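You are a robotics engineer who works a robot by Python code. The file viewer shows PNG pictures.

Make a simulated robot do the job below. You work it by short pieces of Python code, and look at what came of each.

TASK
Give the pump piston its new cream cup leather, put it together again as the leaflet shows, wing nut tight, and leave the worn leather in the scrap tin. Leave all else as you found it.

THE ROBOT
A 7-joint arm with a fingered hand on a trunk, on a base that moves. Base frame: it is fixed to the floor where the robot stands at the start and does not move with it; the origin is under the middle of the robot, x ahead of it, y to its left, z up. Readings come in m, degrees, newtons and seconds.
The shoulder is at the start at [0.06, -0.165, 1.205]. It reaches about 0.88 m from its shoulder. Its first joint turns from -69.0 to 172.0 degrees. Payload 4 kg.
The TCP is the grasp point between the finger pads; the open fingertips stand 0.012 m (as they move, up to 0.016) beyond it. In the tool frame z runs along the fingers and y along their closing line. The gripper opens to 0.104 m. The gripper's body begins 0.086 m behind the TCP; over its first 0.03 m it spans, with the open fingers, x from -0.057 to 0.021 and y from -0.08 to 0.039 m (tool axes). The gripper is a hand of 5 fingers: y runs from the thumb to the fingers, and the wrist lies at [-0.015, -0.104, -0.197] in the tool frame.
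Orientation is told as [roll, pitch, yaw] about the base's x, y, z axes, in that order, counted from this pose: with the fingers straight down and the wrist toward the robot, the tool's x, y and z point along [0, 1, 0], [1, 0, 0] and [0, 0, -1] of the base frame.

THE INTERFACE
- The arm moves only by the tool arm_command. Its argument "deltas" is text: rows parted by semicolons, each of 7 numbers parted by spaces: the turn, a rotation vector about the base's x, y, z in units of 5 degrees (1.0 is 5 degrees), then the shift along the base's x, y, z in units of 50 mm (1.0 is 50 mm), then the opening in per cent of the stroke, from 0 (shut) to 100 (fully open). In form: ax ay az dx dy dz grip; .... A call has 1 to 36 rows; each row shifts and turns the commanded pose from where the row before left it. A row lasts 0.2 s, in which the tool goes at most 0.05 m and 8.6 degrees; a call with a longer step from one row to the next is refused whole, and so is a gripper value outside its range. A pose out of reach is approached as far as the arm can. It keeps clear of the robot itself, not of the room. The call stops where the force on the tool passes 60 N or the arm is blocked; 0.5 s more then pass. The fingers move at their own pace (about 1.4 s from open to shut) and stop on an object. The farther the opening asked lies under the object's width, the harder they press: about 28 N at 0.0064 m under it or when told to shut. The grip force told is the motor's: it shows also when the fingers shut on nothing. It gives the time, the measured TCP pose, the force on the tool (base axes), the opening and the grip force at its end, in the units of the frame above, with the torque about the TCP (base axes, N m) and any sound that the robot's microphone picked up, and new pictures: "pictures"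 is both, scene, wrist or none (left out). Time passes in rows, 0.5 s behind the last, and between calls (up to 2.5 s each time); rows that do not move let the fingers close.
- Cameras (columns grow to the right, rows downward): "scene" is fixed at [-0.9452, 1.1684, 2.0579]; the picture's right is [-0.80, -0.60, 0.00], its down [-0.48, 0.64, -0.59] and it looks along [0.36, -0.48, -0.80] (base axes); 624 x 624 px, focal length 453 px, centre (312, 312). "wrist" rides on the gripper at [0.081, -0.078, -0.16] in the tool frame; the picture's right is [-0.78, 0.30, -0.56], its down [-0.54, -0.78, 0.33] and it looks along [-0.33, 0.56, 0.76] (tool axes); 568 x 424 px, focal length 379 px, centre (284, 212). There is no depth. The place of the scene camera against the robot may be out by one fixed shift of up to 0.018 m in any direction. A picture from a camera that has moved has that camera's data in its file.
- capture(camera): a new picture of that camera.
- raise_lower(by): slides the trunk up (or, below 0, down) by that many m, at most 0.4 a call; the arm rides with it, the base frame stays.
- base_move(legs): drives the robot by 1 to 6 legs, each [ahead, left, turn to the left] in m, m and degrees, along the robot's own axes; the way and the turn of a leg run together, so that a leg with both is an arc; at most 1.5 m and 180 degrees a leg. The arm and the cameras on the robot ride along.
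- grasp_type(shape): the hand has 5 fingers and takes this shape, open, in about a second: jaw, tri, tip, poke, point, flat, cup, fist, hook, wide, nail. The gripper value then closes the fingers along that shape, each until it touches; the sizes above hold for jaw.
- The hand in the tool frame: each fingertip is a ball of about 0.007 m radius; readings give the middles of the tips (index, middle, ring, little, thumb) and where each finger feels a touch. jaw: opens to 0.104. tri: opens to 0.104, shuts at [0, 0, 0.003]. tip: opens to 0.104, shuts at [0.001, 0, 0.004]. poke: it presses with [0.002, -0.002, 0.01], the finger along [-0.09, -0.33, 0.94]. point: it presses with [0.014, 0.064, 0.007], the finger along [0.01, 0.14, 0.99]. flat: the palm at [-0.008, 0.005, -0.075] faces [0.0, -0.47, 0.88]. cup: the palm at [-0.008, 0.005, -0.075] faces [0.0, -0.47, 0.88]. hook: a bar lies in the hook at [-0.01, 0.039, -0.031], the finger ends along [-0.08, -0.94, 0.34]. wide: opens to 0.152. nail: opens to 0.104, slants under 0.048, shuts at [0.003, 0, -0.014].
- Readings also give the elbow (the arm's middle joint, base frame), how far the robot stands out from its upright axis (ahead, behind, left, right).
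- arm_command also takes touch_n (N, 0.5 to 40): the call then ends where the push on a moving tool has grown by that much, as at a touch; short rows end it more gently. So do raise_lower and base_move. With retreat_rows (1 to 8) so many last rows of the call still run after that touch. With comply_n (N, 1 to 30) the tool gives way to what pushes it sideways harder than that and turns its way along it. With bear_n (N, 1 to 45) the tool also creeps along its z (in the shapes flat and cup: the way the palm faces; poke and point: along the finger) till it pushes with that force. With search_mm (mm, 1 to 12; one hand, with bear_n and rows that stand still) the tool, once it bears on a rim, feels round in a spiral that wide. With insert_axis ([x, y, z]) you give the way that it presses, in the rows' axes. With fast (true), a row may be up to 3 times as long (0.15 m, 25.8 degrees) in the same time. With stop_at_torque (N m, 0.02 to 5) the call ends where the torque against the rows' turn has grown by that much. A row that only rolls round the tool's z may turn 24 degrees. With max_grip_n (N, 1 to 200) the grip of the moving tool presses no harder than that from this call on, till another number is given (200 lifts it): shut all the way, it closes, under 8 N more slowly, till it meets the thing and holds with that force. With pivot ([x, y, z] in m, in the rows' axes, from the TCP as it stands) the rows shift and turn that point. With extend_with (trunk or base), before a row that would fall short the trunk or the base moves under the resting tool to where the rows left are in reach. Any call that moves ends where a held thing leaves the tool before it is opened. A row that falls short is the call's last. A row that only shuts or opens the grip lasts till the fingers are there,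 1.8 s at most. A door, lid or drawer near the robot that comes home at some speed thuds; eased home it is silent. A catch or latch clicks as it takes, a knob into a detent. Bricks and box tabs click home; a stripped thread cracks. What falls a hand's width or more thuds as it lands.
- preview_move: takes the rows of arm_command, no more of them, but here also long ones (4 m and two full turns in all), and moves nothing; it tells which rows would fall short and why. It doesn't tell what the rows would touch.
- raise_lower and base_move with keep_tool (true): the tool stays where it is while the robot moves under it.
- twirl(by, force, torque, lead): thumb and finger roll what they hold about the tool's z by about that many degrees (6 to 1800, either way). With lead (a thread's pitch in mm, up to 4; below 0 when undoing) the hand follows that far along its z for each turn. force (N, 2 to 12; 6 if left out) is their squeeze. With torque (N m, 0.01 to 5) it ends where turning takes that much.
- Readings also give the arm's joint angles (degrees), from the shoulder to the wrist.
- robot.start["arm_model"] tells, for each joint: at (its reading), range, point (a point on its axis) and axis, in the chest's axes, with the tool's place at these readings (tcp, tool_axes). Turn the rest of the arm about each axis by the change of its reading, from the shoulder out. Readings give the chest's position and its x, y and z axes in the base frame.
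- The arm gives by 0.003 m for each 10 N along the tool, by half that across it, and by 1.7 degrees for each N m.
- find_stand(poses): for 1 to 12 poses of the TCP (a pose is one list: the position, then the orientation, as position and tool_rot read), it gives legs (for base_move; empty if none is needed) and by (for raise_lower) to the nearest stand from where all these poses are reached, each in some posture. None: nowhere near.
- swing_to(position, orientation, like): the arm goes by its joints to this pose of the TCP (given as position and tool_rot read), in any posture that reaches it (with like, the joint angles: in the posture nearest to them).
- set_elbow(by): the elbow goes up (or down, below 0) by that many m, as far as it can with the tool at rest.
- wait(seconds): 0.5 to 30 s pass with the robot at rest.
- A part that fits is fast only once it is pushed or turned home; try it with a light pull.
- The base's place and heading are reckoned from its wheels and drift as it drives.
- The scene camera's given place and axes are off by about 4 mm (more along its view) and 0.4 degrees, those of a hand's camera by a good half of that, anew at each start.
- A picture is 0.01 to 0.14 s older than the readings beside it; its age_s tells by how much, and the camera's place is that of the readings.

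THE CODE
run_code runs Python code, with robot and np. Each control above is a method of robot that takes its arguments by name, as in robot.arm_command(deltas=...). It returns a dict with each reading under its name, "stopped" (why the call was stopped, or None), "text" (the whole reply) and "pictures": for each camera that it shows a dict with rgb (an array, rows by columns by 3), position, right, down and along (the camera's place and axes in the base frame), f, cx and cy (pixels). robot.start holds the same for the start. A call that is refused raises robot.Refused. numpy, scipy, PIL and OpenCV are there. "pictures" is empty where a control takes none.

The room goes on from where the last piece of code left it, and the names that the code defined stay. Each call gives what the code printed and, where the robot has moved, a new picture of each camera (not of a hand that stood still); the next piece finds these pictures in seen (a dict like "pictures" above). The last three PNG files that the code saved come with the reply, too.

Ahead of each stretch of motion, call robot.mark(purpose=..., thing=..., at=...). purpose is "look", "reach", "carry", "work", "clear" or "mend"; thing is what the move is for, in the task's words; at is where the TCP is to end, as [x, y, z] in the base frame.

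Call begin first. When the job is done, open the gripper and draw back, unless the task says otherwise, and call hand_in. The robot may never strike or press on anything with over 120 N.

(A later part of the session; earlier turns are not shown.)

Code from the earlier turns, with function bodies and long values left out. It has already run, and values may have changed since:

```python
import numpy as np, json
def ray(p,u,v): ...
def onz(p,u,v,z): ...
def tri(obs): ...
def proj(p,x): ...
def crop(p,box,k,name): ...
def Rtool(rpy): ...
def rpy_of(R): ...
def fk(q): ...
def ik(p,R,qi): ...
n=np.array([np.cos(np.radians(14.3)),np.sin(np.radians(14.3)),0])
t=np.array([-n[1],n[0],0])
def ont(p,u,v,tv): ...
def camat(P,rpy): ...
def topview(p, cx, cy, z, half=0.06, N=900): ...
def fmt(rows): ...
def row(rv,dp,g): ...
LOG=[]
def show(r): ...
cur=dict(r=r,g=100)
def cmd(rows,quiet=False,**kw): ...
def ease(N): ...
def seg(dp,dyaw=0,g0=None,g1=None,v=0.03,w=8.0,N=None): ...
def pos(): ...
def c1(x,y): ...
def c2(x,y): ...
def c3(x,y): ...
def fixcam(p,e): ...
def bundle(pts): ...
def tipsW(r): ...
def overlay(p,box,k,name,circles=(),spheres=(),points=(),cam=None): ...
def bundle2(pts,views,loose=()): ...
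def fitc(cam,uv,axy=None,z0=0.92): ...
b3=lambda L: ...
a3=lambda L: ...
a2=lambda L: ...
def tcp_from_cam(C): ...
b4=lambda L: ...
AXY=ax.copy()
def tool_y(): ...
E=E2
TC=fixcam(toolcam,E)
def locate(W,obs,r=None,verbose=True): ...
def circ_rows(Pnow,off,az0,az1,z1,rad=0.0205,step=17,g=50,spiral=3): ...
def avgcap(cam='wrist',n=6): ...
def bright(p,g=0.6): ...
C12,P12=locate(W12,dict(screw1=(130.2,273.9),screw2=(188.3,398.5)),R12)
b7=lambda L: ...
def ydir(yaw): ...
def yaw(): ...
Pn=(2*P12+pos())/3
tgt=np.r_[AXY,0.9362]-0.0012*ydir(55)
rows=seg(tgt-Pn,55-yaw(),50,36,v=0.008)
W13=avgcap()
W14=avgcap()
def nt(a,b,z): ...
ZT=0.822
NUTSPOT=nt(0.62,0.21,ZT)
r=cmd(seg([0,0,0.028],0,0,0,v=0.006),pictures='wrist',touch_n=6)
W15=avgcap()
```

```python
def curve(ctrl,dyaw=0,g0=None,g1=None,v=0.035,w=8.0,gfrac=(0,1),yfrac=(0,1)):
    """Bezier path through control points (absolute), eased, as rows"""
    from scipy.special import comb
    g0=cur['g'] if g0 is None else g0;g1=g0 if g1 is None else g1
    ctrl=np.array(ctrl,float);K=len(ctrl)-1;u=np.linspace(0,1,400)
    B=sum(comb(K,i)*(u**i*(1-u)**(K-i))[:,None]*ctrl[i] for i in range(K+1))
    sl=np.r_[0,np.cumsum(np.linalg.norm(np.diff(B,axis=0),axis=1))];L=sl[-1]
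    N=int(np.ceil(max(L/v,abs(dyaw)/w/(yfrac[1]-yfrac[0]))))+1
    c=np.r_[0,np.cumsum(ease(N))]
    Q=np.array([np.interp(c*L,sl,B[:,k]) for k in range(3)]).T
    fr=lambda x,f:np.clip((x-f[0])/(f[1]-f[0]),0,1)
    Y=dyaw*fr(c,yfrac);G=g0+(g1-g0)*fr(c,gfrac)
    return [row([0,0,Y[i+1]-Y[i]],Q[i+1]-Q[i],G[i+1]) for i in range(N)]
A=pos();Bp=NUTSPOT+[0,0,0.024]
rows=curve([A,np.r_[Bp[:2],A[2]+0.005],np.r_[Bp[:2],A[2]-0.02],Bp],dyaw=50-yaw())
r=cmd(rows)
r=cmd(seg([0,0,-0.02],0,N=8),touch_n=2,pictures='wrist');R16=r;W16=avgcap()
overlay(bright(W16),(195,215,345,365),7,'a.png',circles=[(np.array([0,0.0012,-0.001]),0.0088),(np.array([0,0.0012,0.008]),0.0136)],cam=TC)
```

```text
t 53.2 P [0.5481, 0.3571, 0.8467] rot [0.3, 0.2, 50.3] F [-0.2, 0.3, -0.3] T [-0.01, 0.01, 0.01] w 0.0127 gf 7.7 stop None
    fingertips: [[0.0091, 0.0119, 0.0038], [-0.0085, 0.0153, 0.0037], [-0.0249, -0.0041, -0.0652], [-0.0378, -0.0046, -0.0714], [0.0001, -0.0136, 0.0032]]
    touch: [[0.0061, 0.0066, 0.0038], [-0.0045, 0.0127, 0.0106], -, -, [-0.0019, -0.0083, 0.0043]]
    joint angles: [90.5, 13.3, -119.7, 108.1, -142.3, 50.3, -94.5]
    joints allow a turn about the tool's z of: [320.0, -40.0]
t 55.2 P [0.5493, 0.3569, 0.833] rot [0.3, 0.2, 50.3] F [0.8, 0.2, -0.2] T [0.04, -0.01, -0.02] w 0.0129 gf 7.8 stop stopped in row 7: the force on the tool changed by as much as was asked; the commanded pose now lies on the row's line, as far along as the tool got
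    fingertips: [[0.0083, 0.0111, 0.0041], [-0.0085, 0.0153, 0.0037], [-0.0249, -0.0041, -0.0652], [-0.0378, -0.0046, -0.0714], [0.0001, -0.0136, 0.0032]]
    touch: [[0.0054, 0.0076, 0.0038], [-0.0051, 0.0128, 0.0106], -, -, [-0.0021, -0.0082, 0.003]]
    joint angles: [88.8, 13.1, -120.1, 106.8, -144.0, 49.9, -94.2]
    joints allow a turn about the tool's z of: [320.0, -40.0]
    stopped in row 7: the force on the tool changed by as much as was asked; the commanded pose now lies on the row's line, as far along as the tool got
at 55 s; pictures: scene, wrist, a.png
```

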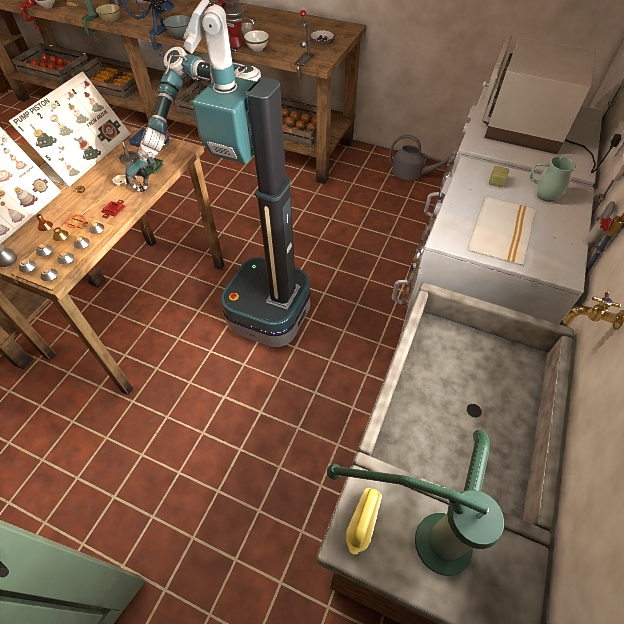

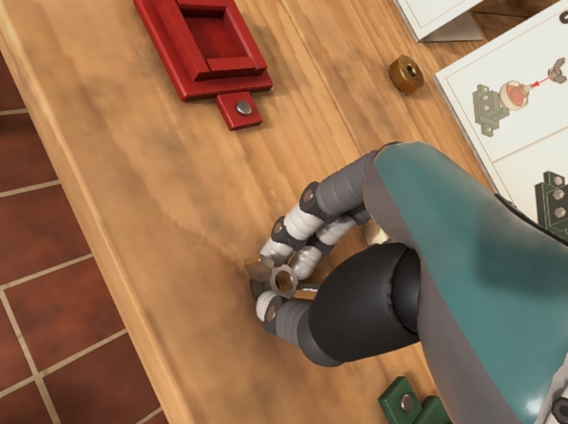

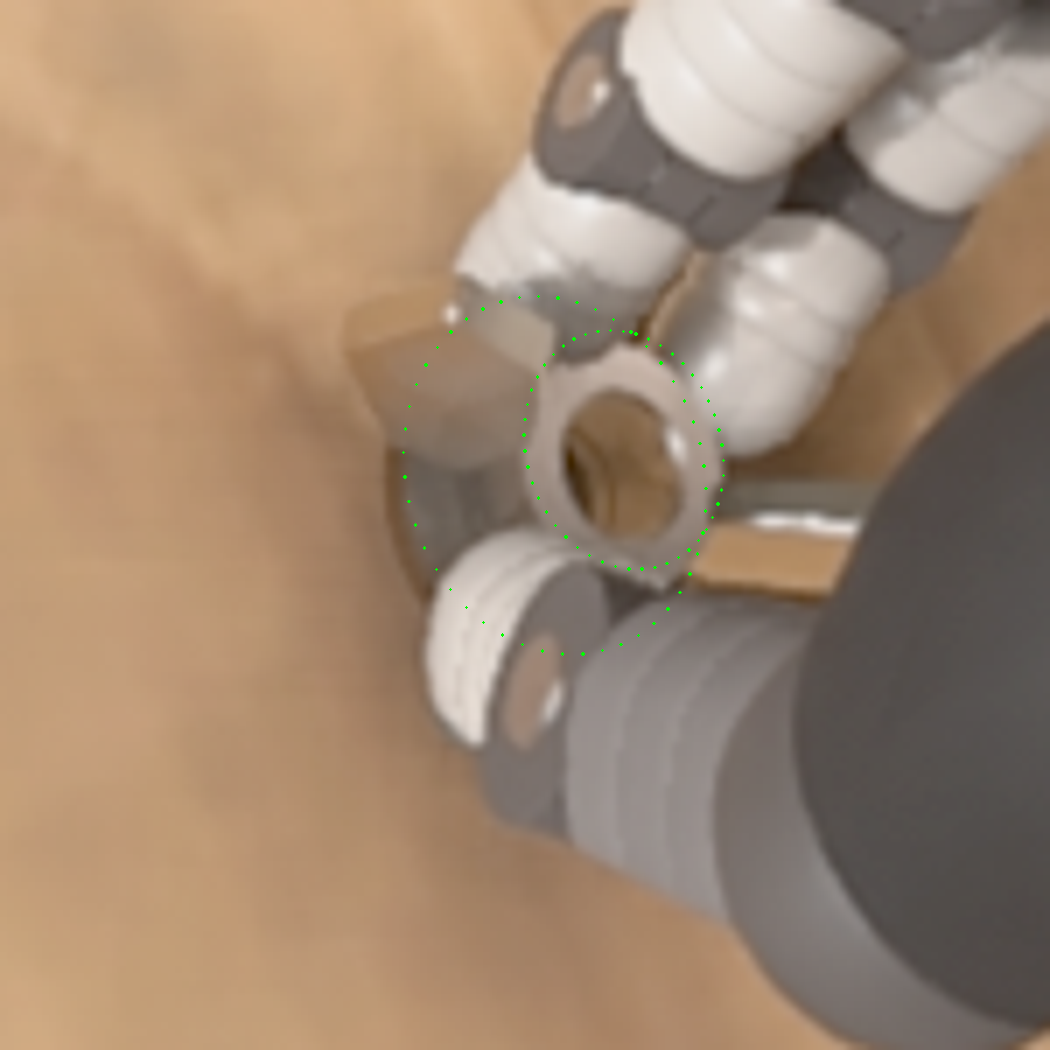

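```python
robot.mark(purpose="clear",thing="wing nut",at=list(pos()+[0,0,0.03]))
r=cmd([row([0,0,0],[0,0,0],38)],pictures='wrist');R17=r;W17=avgcap()
robot.mark(purpose="reach",thing="red valve",at=[0.625,0.2265,0.913])
A=pos();Bp=np.r_[AXY,0.958]-0.0012*ydir(14)
rows=curve([A,A+[0,0,0.12],np.r_[A[:2],0.99],np.r_[Bp[:2],1.0],Bp],dyaw=14-yaw(),g1=42,yfrac=(0.2,0.95))
print(np.cumsum(np.array(rows)[:,3:6]*0.05,0)+A)
r=cmd(rows,pictures='wrist');R18=r;W18=avgcap()
overlay(bright(W17),(195,215,345,365),7,'a.png',circles=[(np.array([0,0.0012,-0.001]),0.0088),(np.array([0,0.0012,0.008]),0.0136)],cam=TC)
crop(bright(W18),(140,225,300,385),7,'b.png')
```

```text
t 56.9 P [0.5492, 0.3568, 0.8333] rot [0.3, 0.2, 50.3] F [-0.6, -0.5, -0.9] T [0.0, 0.01, 0.01] w 0.0399 gf 0.0 stop None
    mean force: [0.01, -0.03, -0.17]
    fingertips: [[0.0077, 0.0258, 0.0037], [-0.0088, 0.0273, 0.0039], [-0.0247, -0.0064, -0.057], [-0.0367, -0.0081, -0.0637], [-0.0005, -0.0273, 0.0025]]
    joint angles: [88.8, 13.1, -120.1, 106.9, -144.0, 49.9, -94.3]
    joints allow a turn about the tool's z of: [320.0, -40.0]
[[0.5492 0.3568 0.8502]
 [0.5497 0.356  0.8841]
 [0.552  0.352  0.9176]
 [0.5587 0.3404 0.9484]
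 [0.5716 0.3184 0.9702]
 [0.5877 0.2906 0.9806]
 [0.6047 0.2614 0.9818]
 [0.6208 0.2338 0.972 ]
 [0.625  0.2266 0.958 ]]
t 59.1 P [0.6249, 0.2262, 0.9574] rot [0.3, 0.0, 13.6] F [1.0, 0.5, -0.2] T [0.01, -0.03, 0.0] w 0.0433 gf 0.2 stop None
    fingertips: [[0.0086, 0.0281, 0.004], [-0.0085, 0.0292, 0.0042], [-0.0259, -0.0068, -0.0558], [-0.036, -0.0093, -0.0604], [0.0003, -0.0295, 0.0025]]
    joint angles: [104.5, 31.3, -115.5, 120.6, -127.7, 70.7, -79.2]
    joints allow a turn about the tool's z of: [290.0, -50.0]
at 59 s; pictures: scene, wrist, a.png, b.png
```

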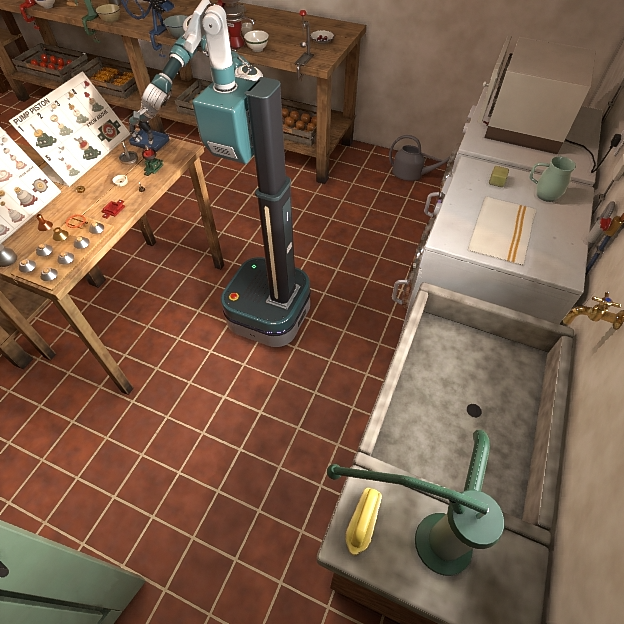

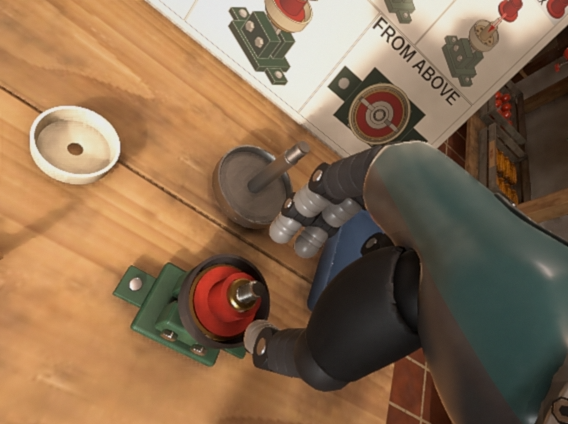

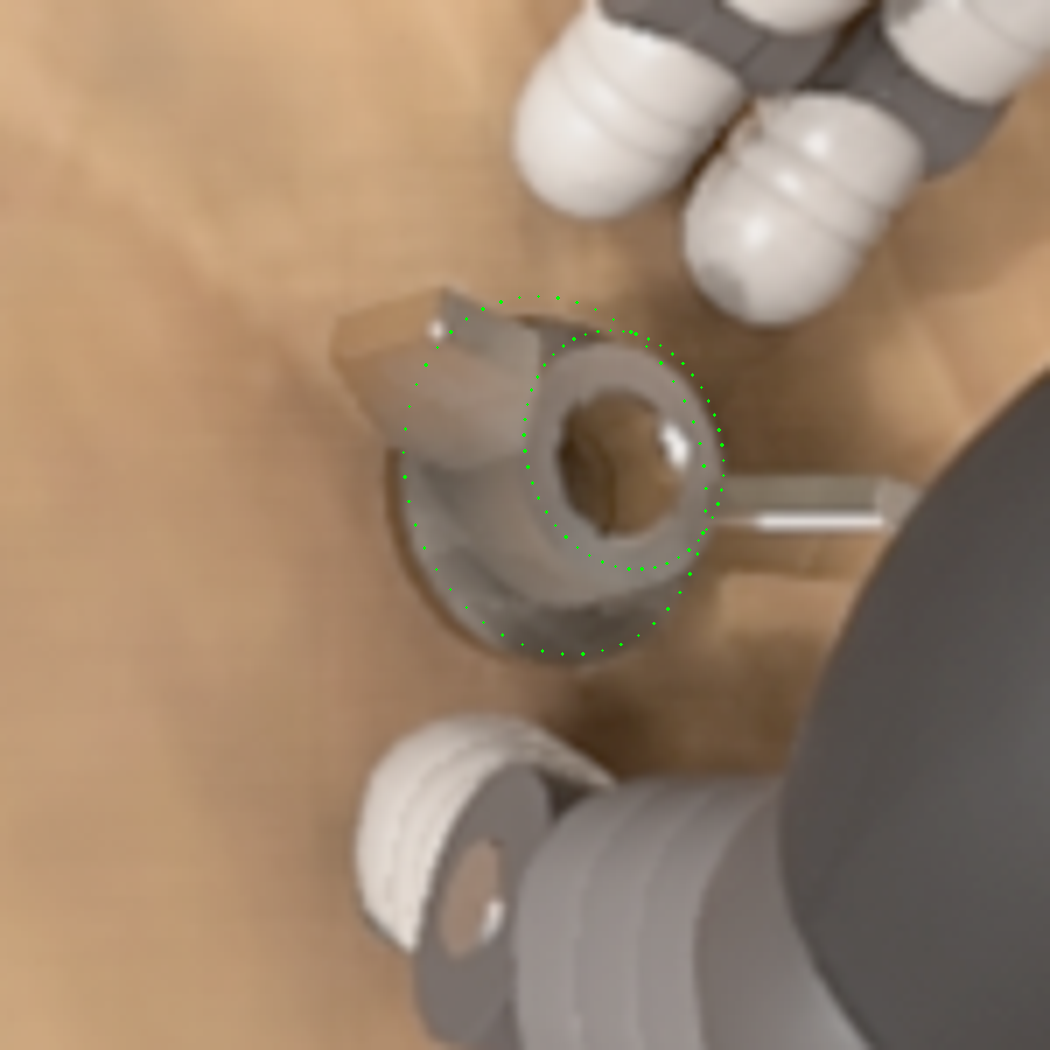

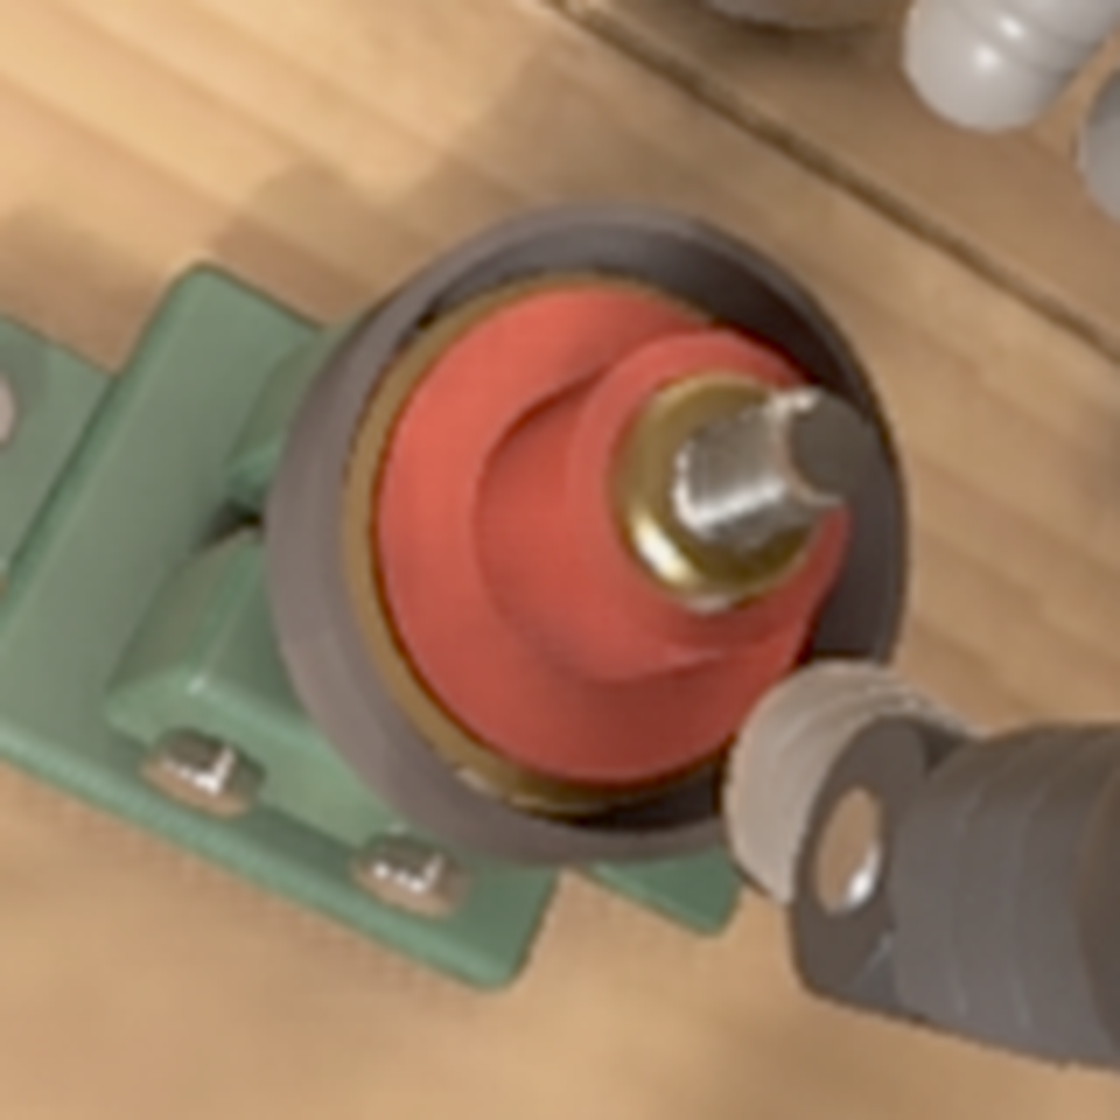

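```python
def blobc(W,u,v,rad=9):
    a=W['rgb'].astype(float);x0,y0=int(u)-rad,int(v)-rad;p=a[y0:y0+2*rad+1,x0:x0+2*rad+1]
    m=(p[...,0]-p[...,1]>-4)&(p[...,0]>60)
    ys,xs=np.nonzero(m);return x0+xs.mean()+0.5,y0+ys.mean()+0.5
print(blobc(W18,135.5,284.5))
k7=lambda L:[(140+x/7,225+y/7) for x,y in L]
C18,P18=locate(W18,dict(rodtop=k7([(833,448)])[0],screw1=blobc(W18,135.5,284.5)),R18)
print('sleeve top',fitc(C18,k7([(625,470),(660,390),(720,370),(650,560),(720,595),(790,565)])))
print('collar top',fitc(C18,k7([(568,480),(610,375),(700,328),(770,345),(850,520),(800,630),(700,660),(600,590)])))
NUT_TCP=np.array(R17['position'])*0.5+0.5*tcp_from_cam(fixcam(W17,E))[0];print('nut tcp',NUT_TCP)
tgt=np.r_[AXY,0.9125]-0.0012*ydir(14)
print(tgt-P18)
r=cmd(seg(tgt-P18,0,42,40,v=0.012),touch_n=4)
r=cmd([row([0,0,0],[0,0,0],0)]*2,pictures='wrist',max_grip_n=8);R19=r;W19=avgcap()
crop(bright(W19),(195,215,345,365),7,'a.png')
```

```text
(np.float64(135.84831460674158), np.float64(283.96067415730334))
corr [-0.    0.03 -0.03  0.37 -0.29  0.2 ] res [ 0.  -0.3  0.1  0.3] TCP [0.626  0.2263 0.958 ] [ 0.3 -0.  13.6]
sleeve top (array([0.9159, 0.0095]), np.float64(0.0005))
collar top (array([0.9142, 0.0139]), np.float64(0.0005))
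nut tcp [0.5499 0.3561 0.8344]
[-0.001   0.0004 -0.0455]
t 61.4 P [0.6241, 0.2256, 0.9113] rot [0.3, 0.0, 13.7] F [0.0, 0.1, -0.4] T [-0.01, 0.03, 0.0] w 0.043 gf 0.1 stop None
    fingertips: [[0.0086, 0.0281, 0.004], [-0.0086, 0.0282, 0.0043], [-0.0259, -0.0068, -0.0558], [-0.036, -0.0093, -0.0604], [0.0003, -0.0295, 0.0025]]
    joint angles: [99.8, 29.7, -119.0, 118.8, -134.4, 69.0, -75.4]
    joints allow a turn about the tool's z of: [290.0, -50.0]
t 63.1 P [0.6245, 0.227, 0.9125] rot [0.3, 0.0, 13.7] F [0.9, 0.4, -0.6] T [-0.01, -0.02, 0.05] w 0.0214 gf 6.5 stop None
    mean force: [0.39, -0.11, -0.13]
    fingertips: [[0.0077, 0.0182, 0.0046], [-0.0091, 0.0169, 0.0043], [-0.0254, -0.0073, -0.0594], [-0.0348, -0.008, -0.0658], [-0.0009, -0.0188, 0.0027]]
    touch: [[0.0069, 0.0126, 0.0044], [-0.0064, 0.0124, 0.0039], -, -, [0.0018, -0.0131, 0.0027]]
    joint angles: [99.8, 29.8, -119.0, 118.9, -134.5, 69.0, -75.4]
    joints allow a turn about the tool's z of: [290.0, -50.0]
at 63 s; pictures: scene, wrist, a.png
```

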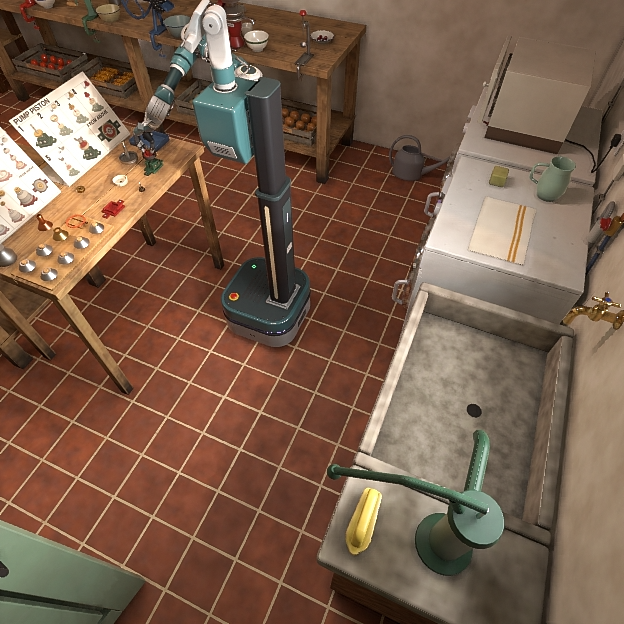

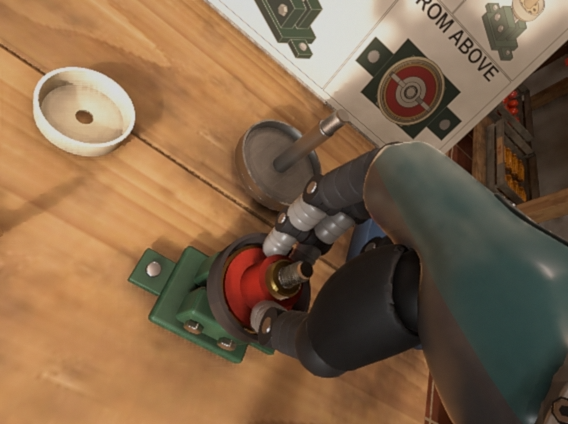

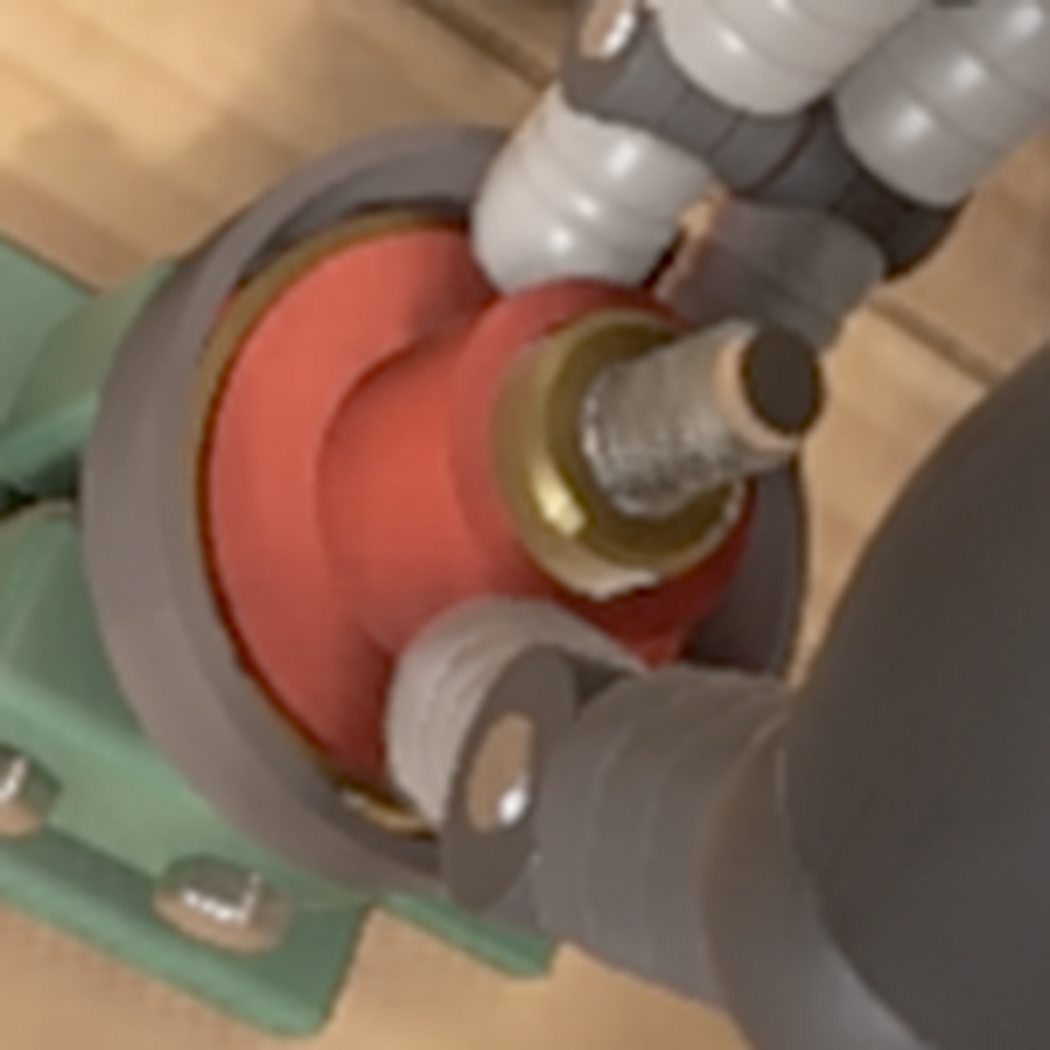

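```python
REDSPOT=nt(0.635,-0.113,ZT);BRSPOT=nt(0.635,-0.043,ZT)
robot.mark(purpose="carry",thing="red valve",at=list(REDSPOT+[0,0,0.02]))
r=cmd(seg([0,0,0.055],0,0,0,v=0.008),pictures='wrist',touch_n=5);R20=r;W20=avgcap()
crop(bright(W20),(165,215,335,375),6,'a.png')
```

```text
t 65.7 P [0.6239, 0.2253, 0.9661] rot [0.2, 0.0, 13.7] F [-0.8, 0.2, -0.4] T [-0.04, 0.03, -0.03] w 0.0202 gf 8.4 stop None
    fingertips: [[0.0086, 0.017, 0.0023], [-0.0078, 0.0163, 0.0039], [-0.0266, -0.0052, -0.0652], [-0.0366, -0.0058, -0.0711], [0.0008, -0.0192, 0.0029]]
    touch: [[0.0089, 0.0127, 0.0033], [-0.0058, 0.0109, 0.0043], -, -, [0.0012, -0.0129, 0.0026]]
    joint angles: [105.9, 31.5, -115.2, 121.1, -126.2, 71.0, -79.7]
    joints allow a turn about the tool's z of: [290.0, -50.0]
at 66 s; pictures: scene, wrist, a.png
```

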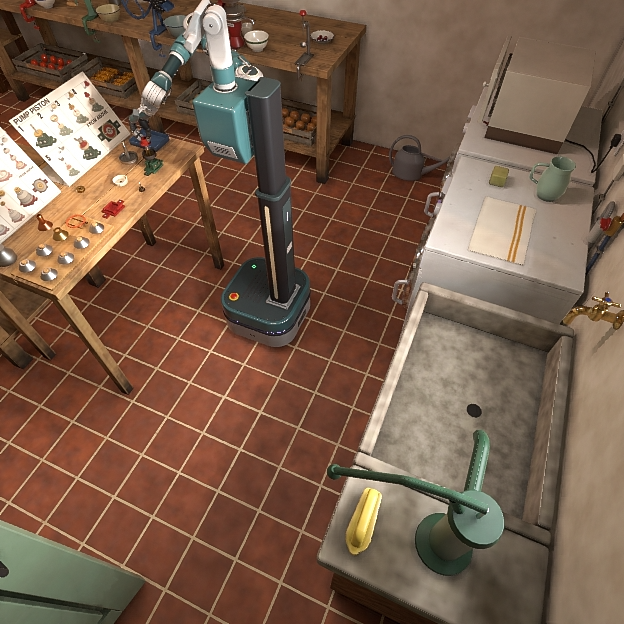

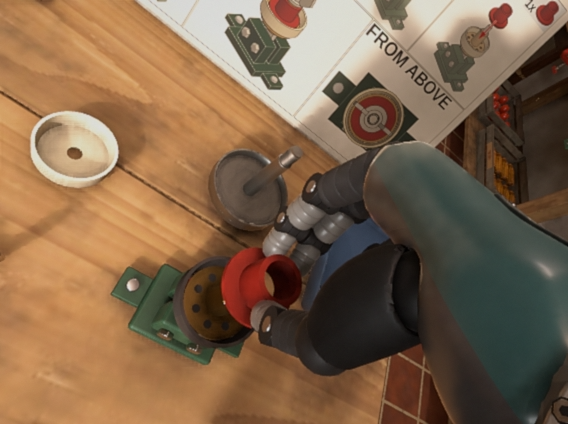

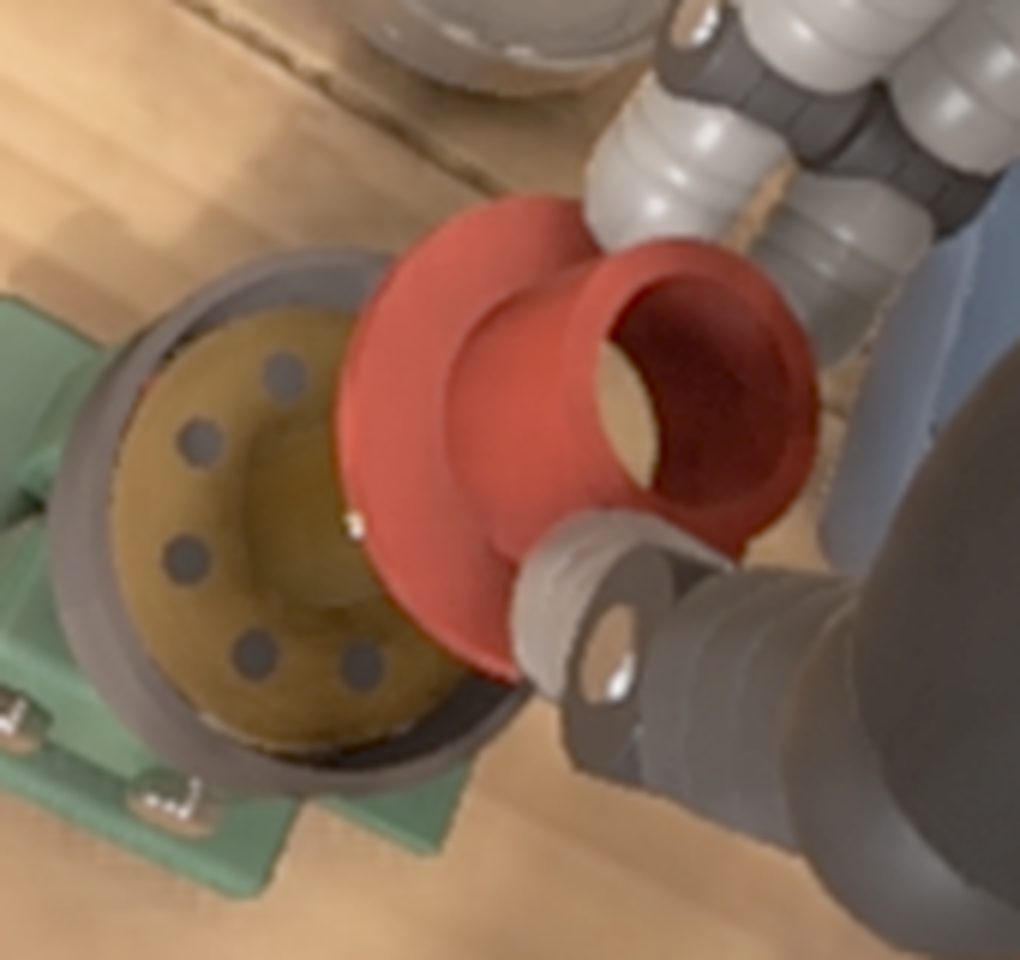

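```python
A=pos();Bp=REDSPOT+[0,0,0.032]
rows=curve([A,np.r_[Bp[:2],A[2]+0.01],np.r_[Bp[:2],A[2]-0.02],Bp])
r=cmd(rows,quiet=True)
r=cmd(seg([0,0,-0.018],0,N=8),touch_n=2,pictures='wrist');R21=r;W21=avgcap()
crop(bright(W21),(195,215,345,365),7,'a.png')
```

```text
t 70.7 P [0.6448, 0.0477, 0.8423] rot [0.3, 0.0, 13.7] F [-0.4, -0.3, 1.5] T [0.03, -0.01, 0.01] w 0.0191 gf 8.0 stop stopped in row 8: the force on the tool changed by as much as was asked; the commanded pose now lies on the row's line, as far along as the tool got
    fingertips: [[0.0096, 0.0176, 0.0038], [-0.0091, 0.0148, 0.0042], [-0.0266, -0.0052, -0.0652], [-0.0366, -0.0058, -0.0711], [0.0004, -0.0191, 0.003]]
    touch: [[0.0072, 0.0118, 0.0035], [-0.0065, 0.0105, 0.0038], -, -, [0.0001, -0.0135, 0.0032]]
    joint angles: [89.0, 61.6, -122.1, 122.5, -152.3, 54.4, -90.9]
    joints allow a turn about the tool's z of: [310.0, -40.0]
    stopped in row 8: the force on the tool changed by as much as was asked; the commanded pose now lies on the row's line, as far along as the tool got
at 71 s; pictures: scene, wrist, a.png
```

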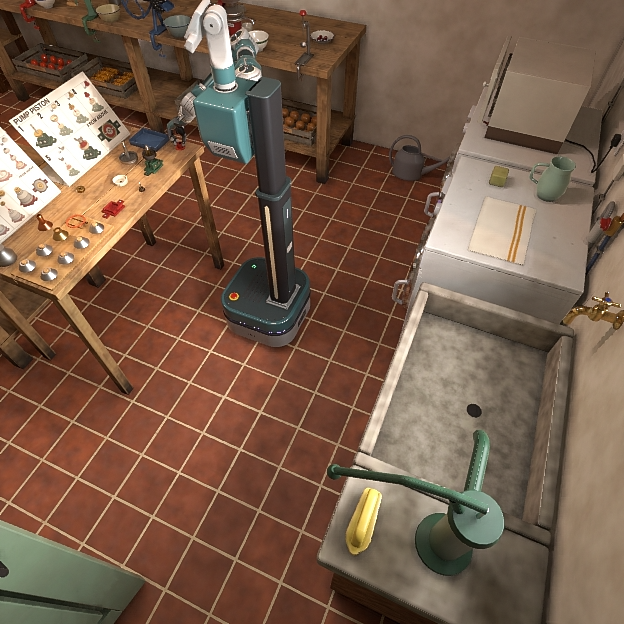

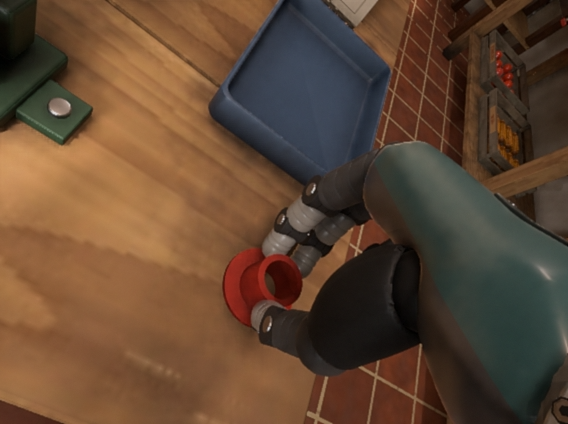

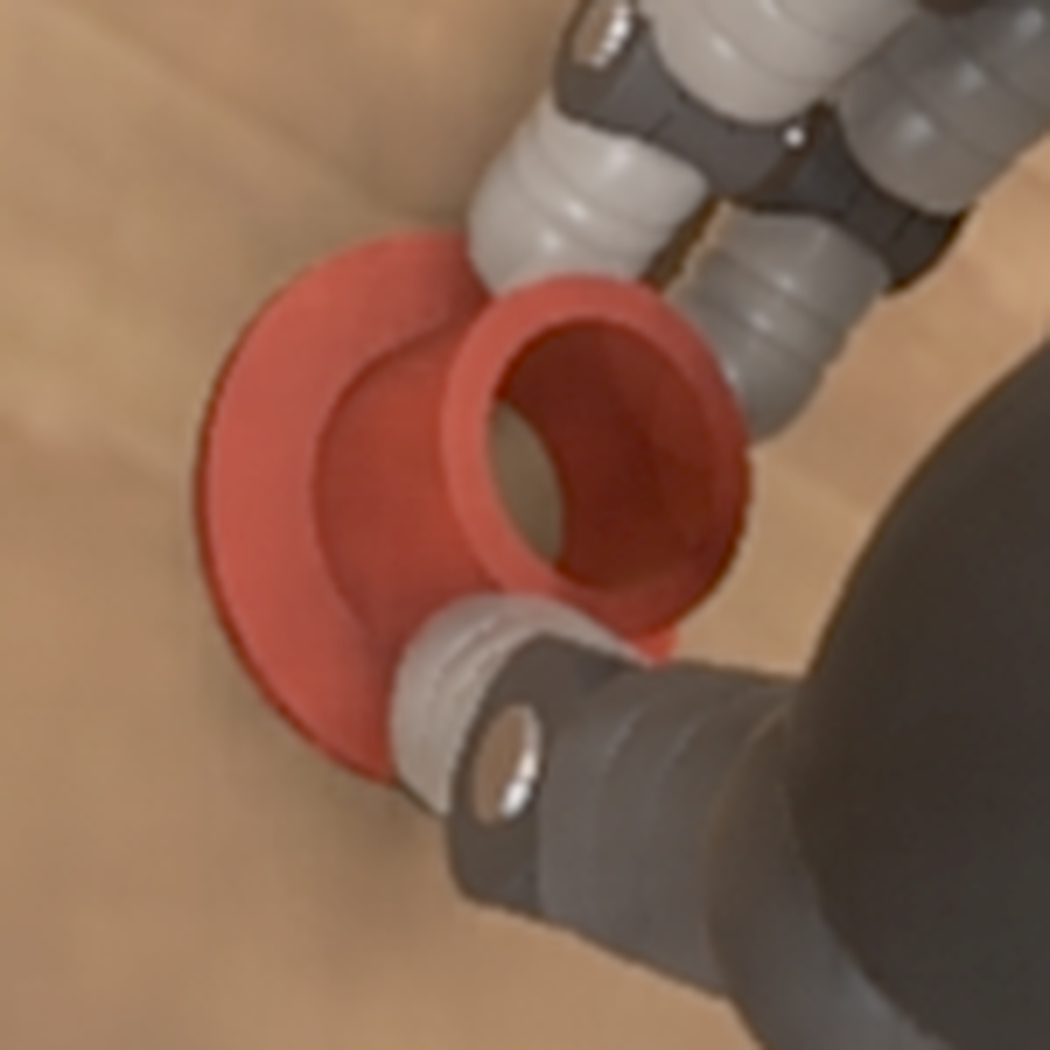

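```python
robot.mark(purpose="clear",thing="red valve",at=list(pos()+[0,0,0.03]))
r=cmd([row([0,0,0],[0,0,0],40)],pictures='wrist',quiet=True);R22=r;W22=avgcap()
RED_TCP=(np.array(R22['position'])+np.array(R21['position'])+tcp_from_cam(fixcam(W22,E))[0]+tcp_from_cam(fixcam(W21,E))[0])/4;print(RED_TCP)
robot.mark(purpose="reach",thing="brass plate",at=[0.625,0.2265,0.9125])
A=pos();Bp=np.r_[AXY,0.958]-0.0012*ydir(14)
rows=curve([A,A+[0,0,0.12],np.r_[A[:2],0.99],np.r_[Bp[:2],1.0],Bp],g1=36,gfrac=(0.4,1))
r=cmd(rows,pictures='wrist');R23=r;W23=avgcap()
crop(bright(W22),(195,215,345,365),7,'a.png')
crop(bright(W23),(140,225,300,385),7,'b.png')
```

```text
[0.6445 0.0477 0.8423]
t 74.9 P [0.6258, 0.2263, 0.9582] rot [0.2, 0.0, 13.6] F [-0.1, -0.1, -0.6] T [-0.01, -0.01, -0.03] w 0.038 gf 0.0 stop None
    fingertips: [[0.0089, 0.0258, 0.0041], [-0.0085, 0.0261, 0.0034], [-0.0258, -0.0069, -0.0552], [-0.0361, -0.008, -0.0619], [0.0004, -0.0272, 0.0029]]
    joint angles: [99.7, 32.6, -110.3, 120.2, -129.1, 74.3, -82.1]
    joints allow a turn about the tool's z of: [290.0, -60.0]
at 75 s; pictures: scene, wrist, a.png, b.png
```

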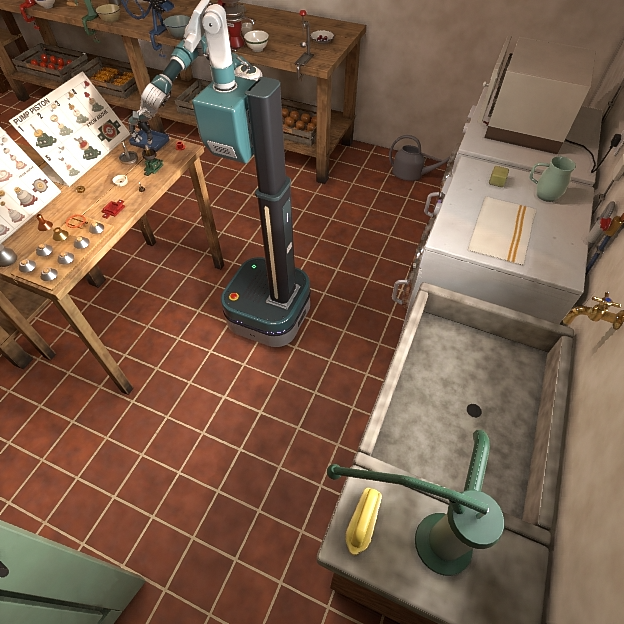

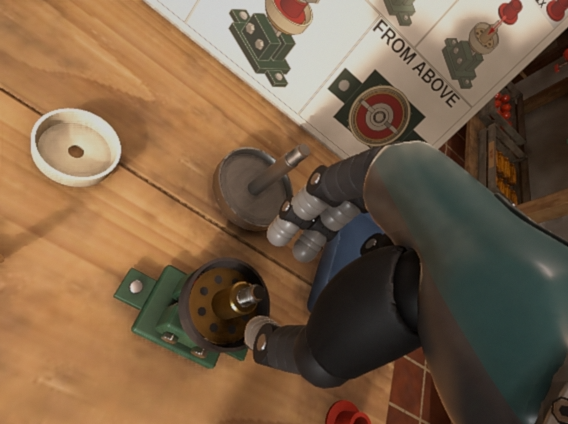

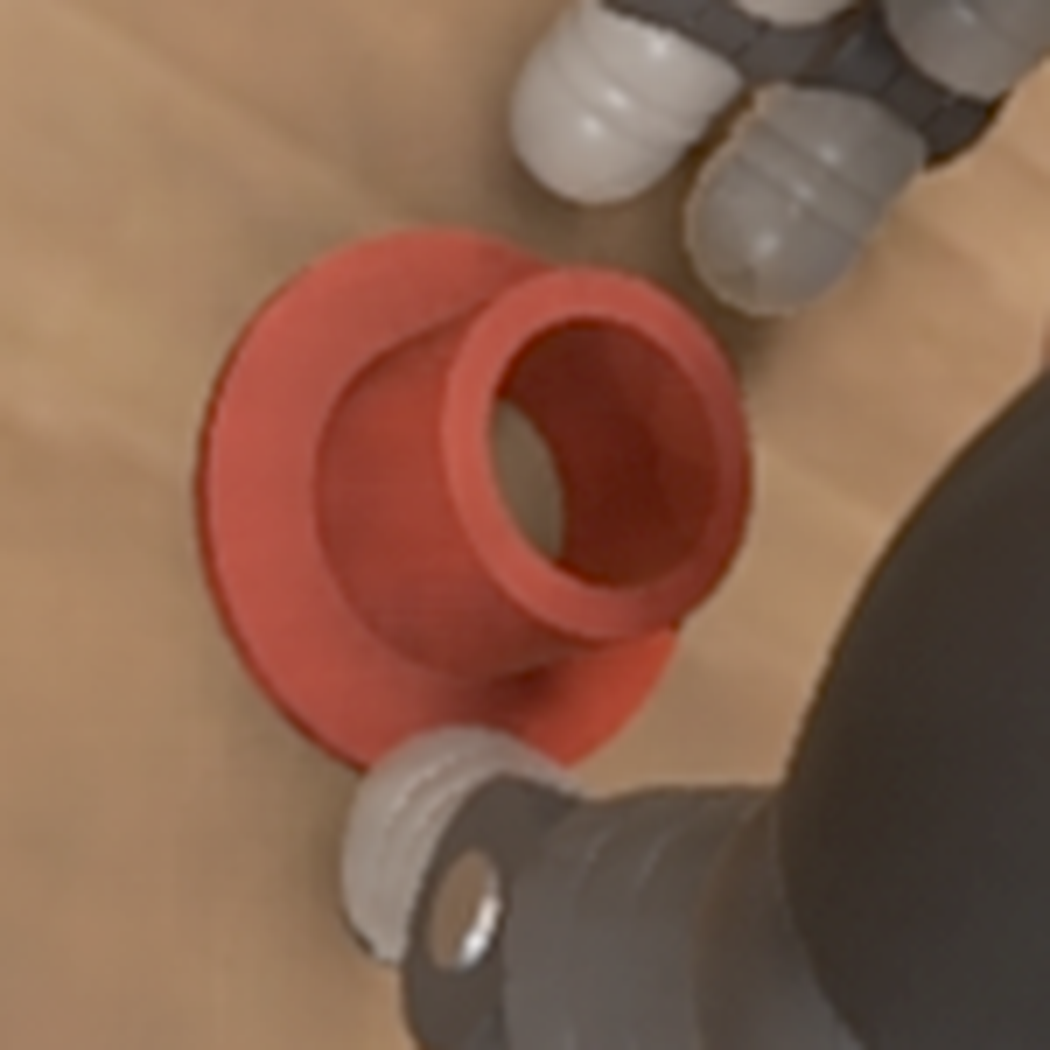

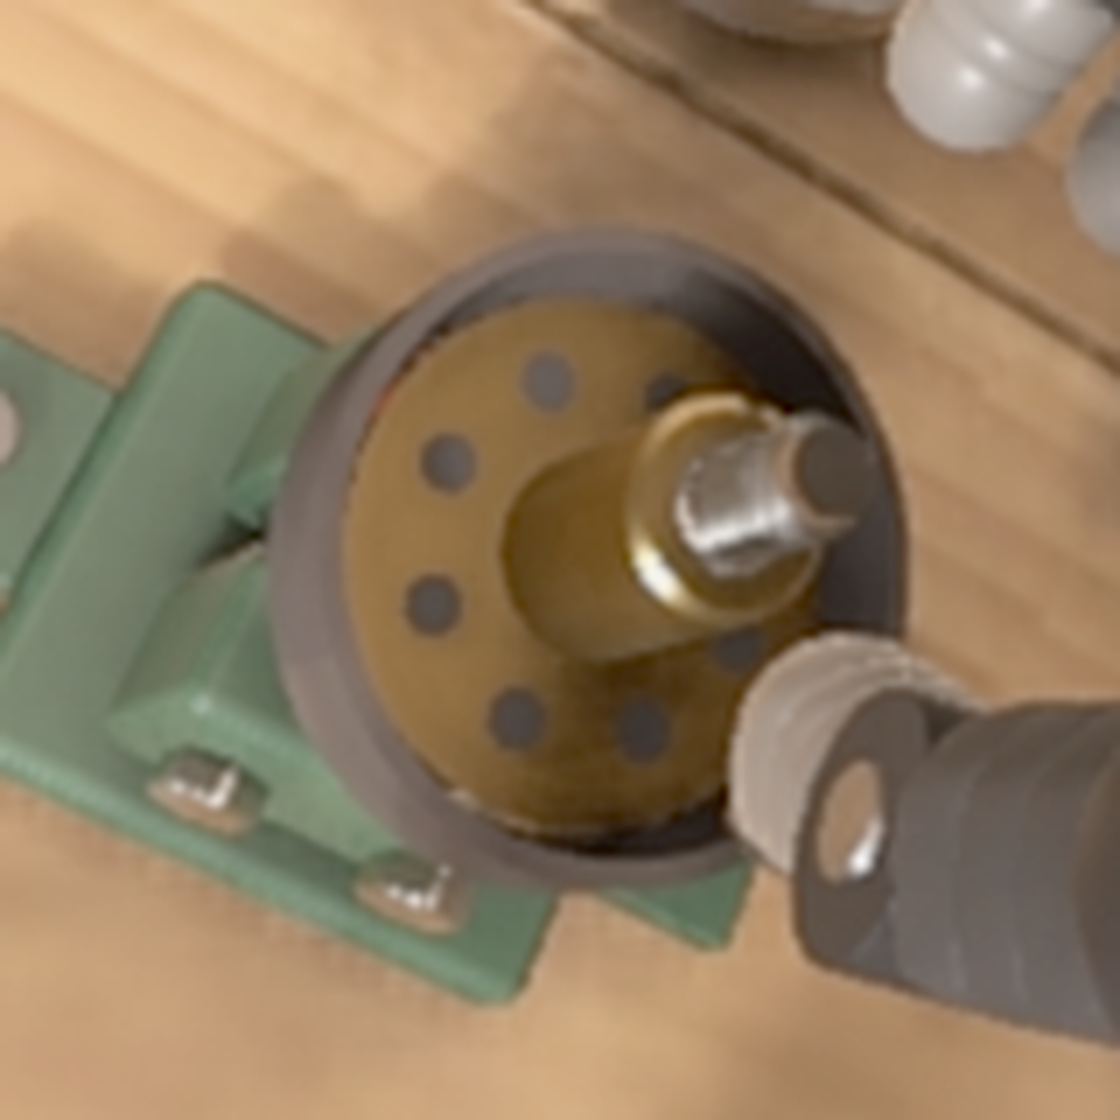

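```python
C23,P23=locate(W23,dict(rodtop=k7([(835,472)])[0],screw1=blobc(W23,136,286.5)),R23)
print('sleeve top',fitc(C23,k7([(628,510),(660,420),(720,392),(660,590),(730,618),(800,585)])))
print('sleeve foot',fitc(C23,k7([(502,560),(530,480),(540,635),(600,660)])))
tgt=np.r_[AXY,0.9125]-0.0005*ydir(14)
print(tgt-P23)
r=cmd(seg(tgt-P23,0,36,32,v=0.012),touch_n=4,quiet=True)
r=cmd([row([0,0,0],[0,0,0],0)]*2,pictures='wrist',max_grip_n=8);R24=r;W24=avgcap()
crop(bright(W24),(195,215,345,365),7,'a.png')
```

```text
corr [ 0.01 -0.01 -0.03  0.08 -0.59  0.07] res [ 0.1 -0.4 -0.1  0.4] TCP [0.6269 0.2279 0.959 ] [ 0.4 -0.  13.6]
sleeve top (array([0.9162, 0.0095]), np.float64(0.0003))
sleeve foot (array([0.8905, 0.0096]), np.float64(0.0002))
[-0.0012 -0.001  -0.0465]
t 79.0 P [0.6241, 0.2286, 0.9119] rot [0.3, 0.0, 13.7] F [1.7, 1.9, 0.2] T [-0.02, -0.04, -0.01] w 0.0113 gf 8.2 stop None
    mean force: [1.01, 0.59, 0.02]
    fingertips: [[0.0091, 0.01, 0.0046], [-0.0091, 0.0151, 0.0038], [-0.025, -0.0069, -0.0614], [-0.0361, -0.0077, -0.0671], [0.0, -0.0146, 0.0029]]
    touch: [[0.0049, 0.0064, 0.004], [-0.0073, 0.009, 0.0046], -, -, [-0.0011, -0.0084, 0.0032]]
    joint angles: [94.3, 31.5, -113.2, 118.7, -136.3, 72.8, -79.0]
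    joints allow a turn about the tool's z of: [290.0, -50.0]
at 79 s; pictures: scene, wrist, a.png
```

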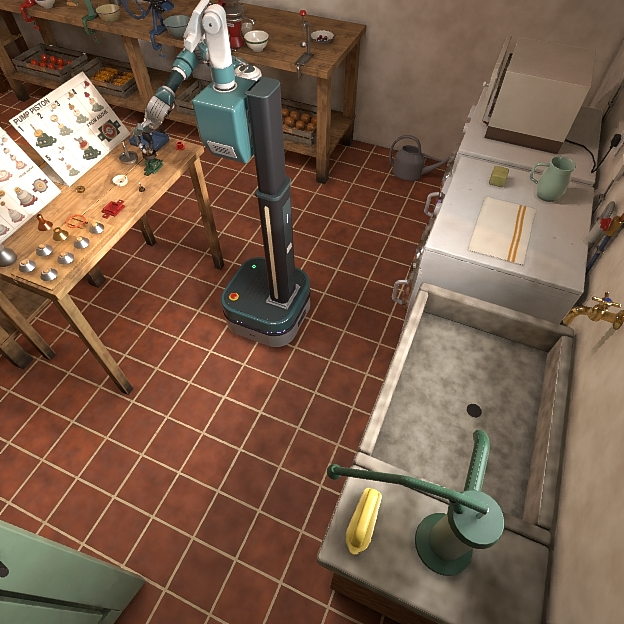

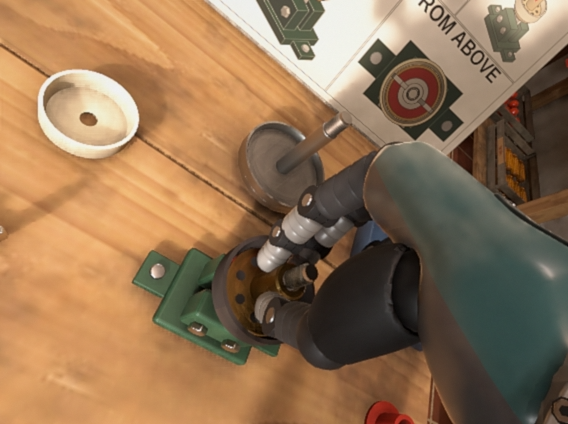

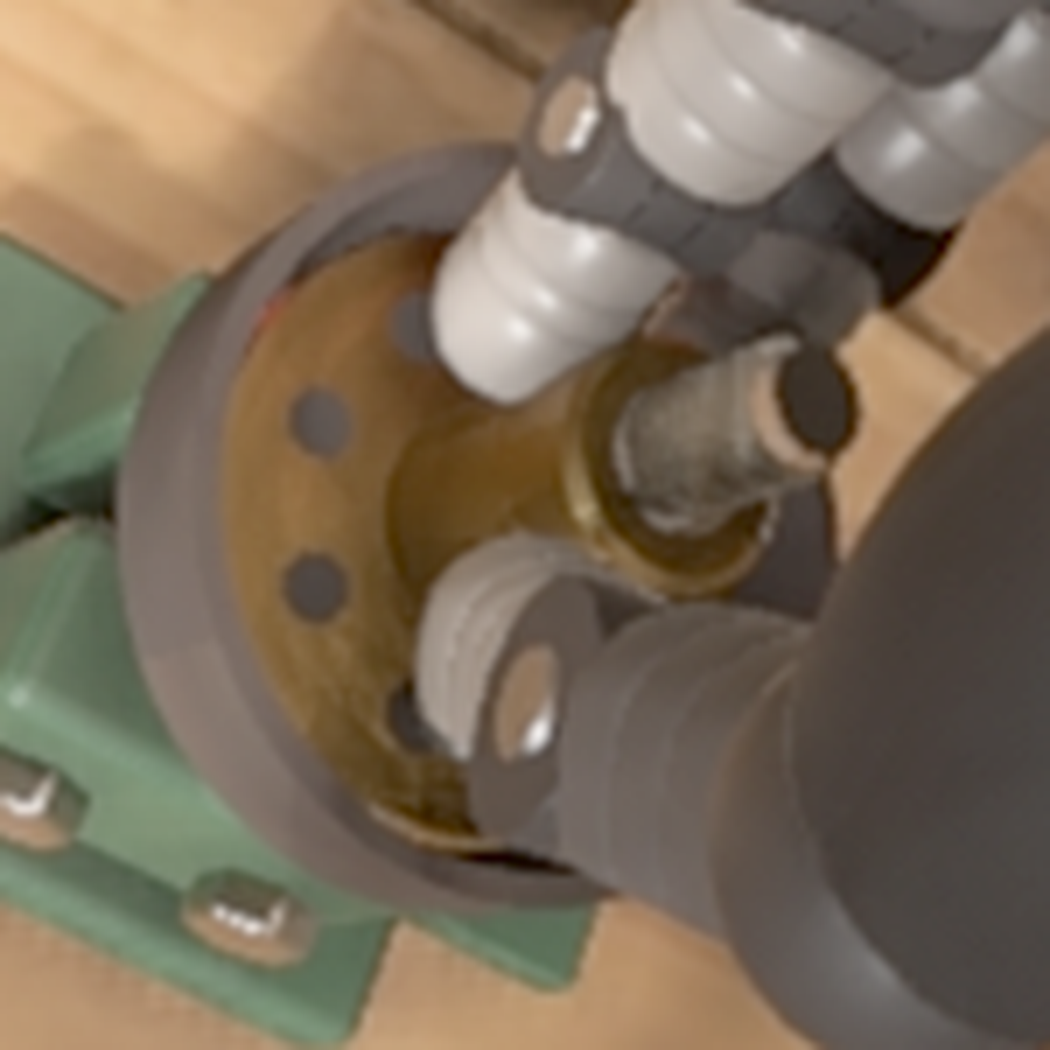

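```python
print(LOG[-2]['position'],LOG[-2]['contact_force'])
robot.mark(purpose="carry",thing="brass plate",at=list(BRSPOT+[0,0,0.024]))
r=cmd(seg([0.0003,0,0.058],0,0,0,v=0.008),pictures='wrist',touch_n=6);R25=r;W25=avgcap()
crop(bright(W25),(165,215,335,375),6,'a.png')
```

```text
[0.6227, 0.2274, 0.9136] [-0.5, -0.3, 0.0]
t 81.9 P [0.6226, 0.2274, 0.9705] rot [0.3, 0.0, 13.7] F [-0.7, 0.6, -0.8] T [-0.02, -0.02, 0.0] w 0.0122 gf 7.6 stop None
    fingertips: [[0.0085, 0.0092, 0.0037], [-0.0091, 0.012, 0.0047], [-0.0247, -0.0041, -0.0648], [-0.0375, -0.0053, -0.0705], [0.0007, -0.0141, 0.0022]]
    touch: [[0.0046, 0.0048, 0.0039], [-0.0085, 0.0078, 0.004], -, -, [-0.0011, -0.0089, 0.0035]]
    joint angles: [101.5, 32.9, -110.0, 121.2, -127.3, 74.7, -82.3]
    joints allow a turn about the tool's z of: [290.0, -60.0]
at 82 s; pictures: scene, wrist, a.png
```

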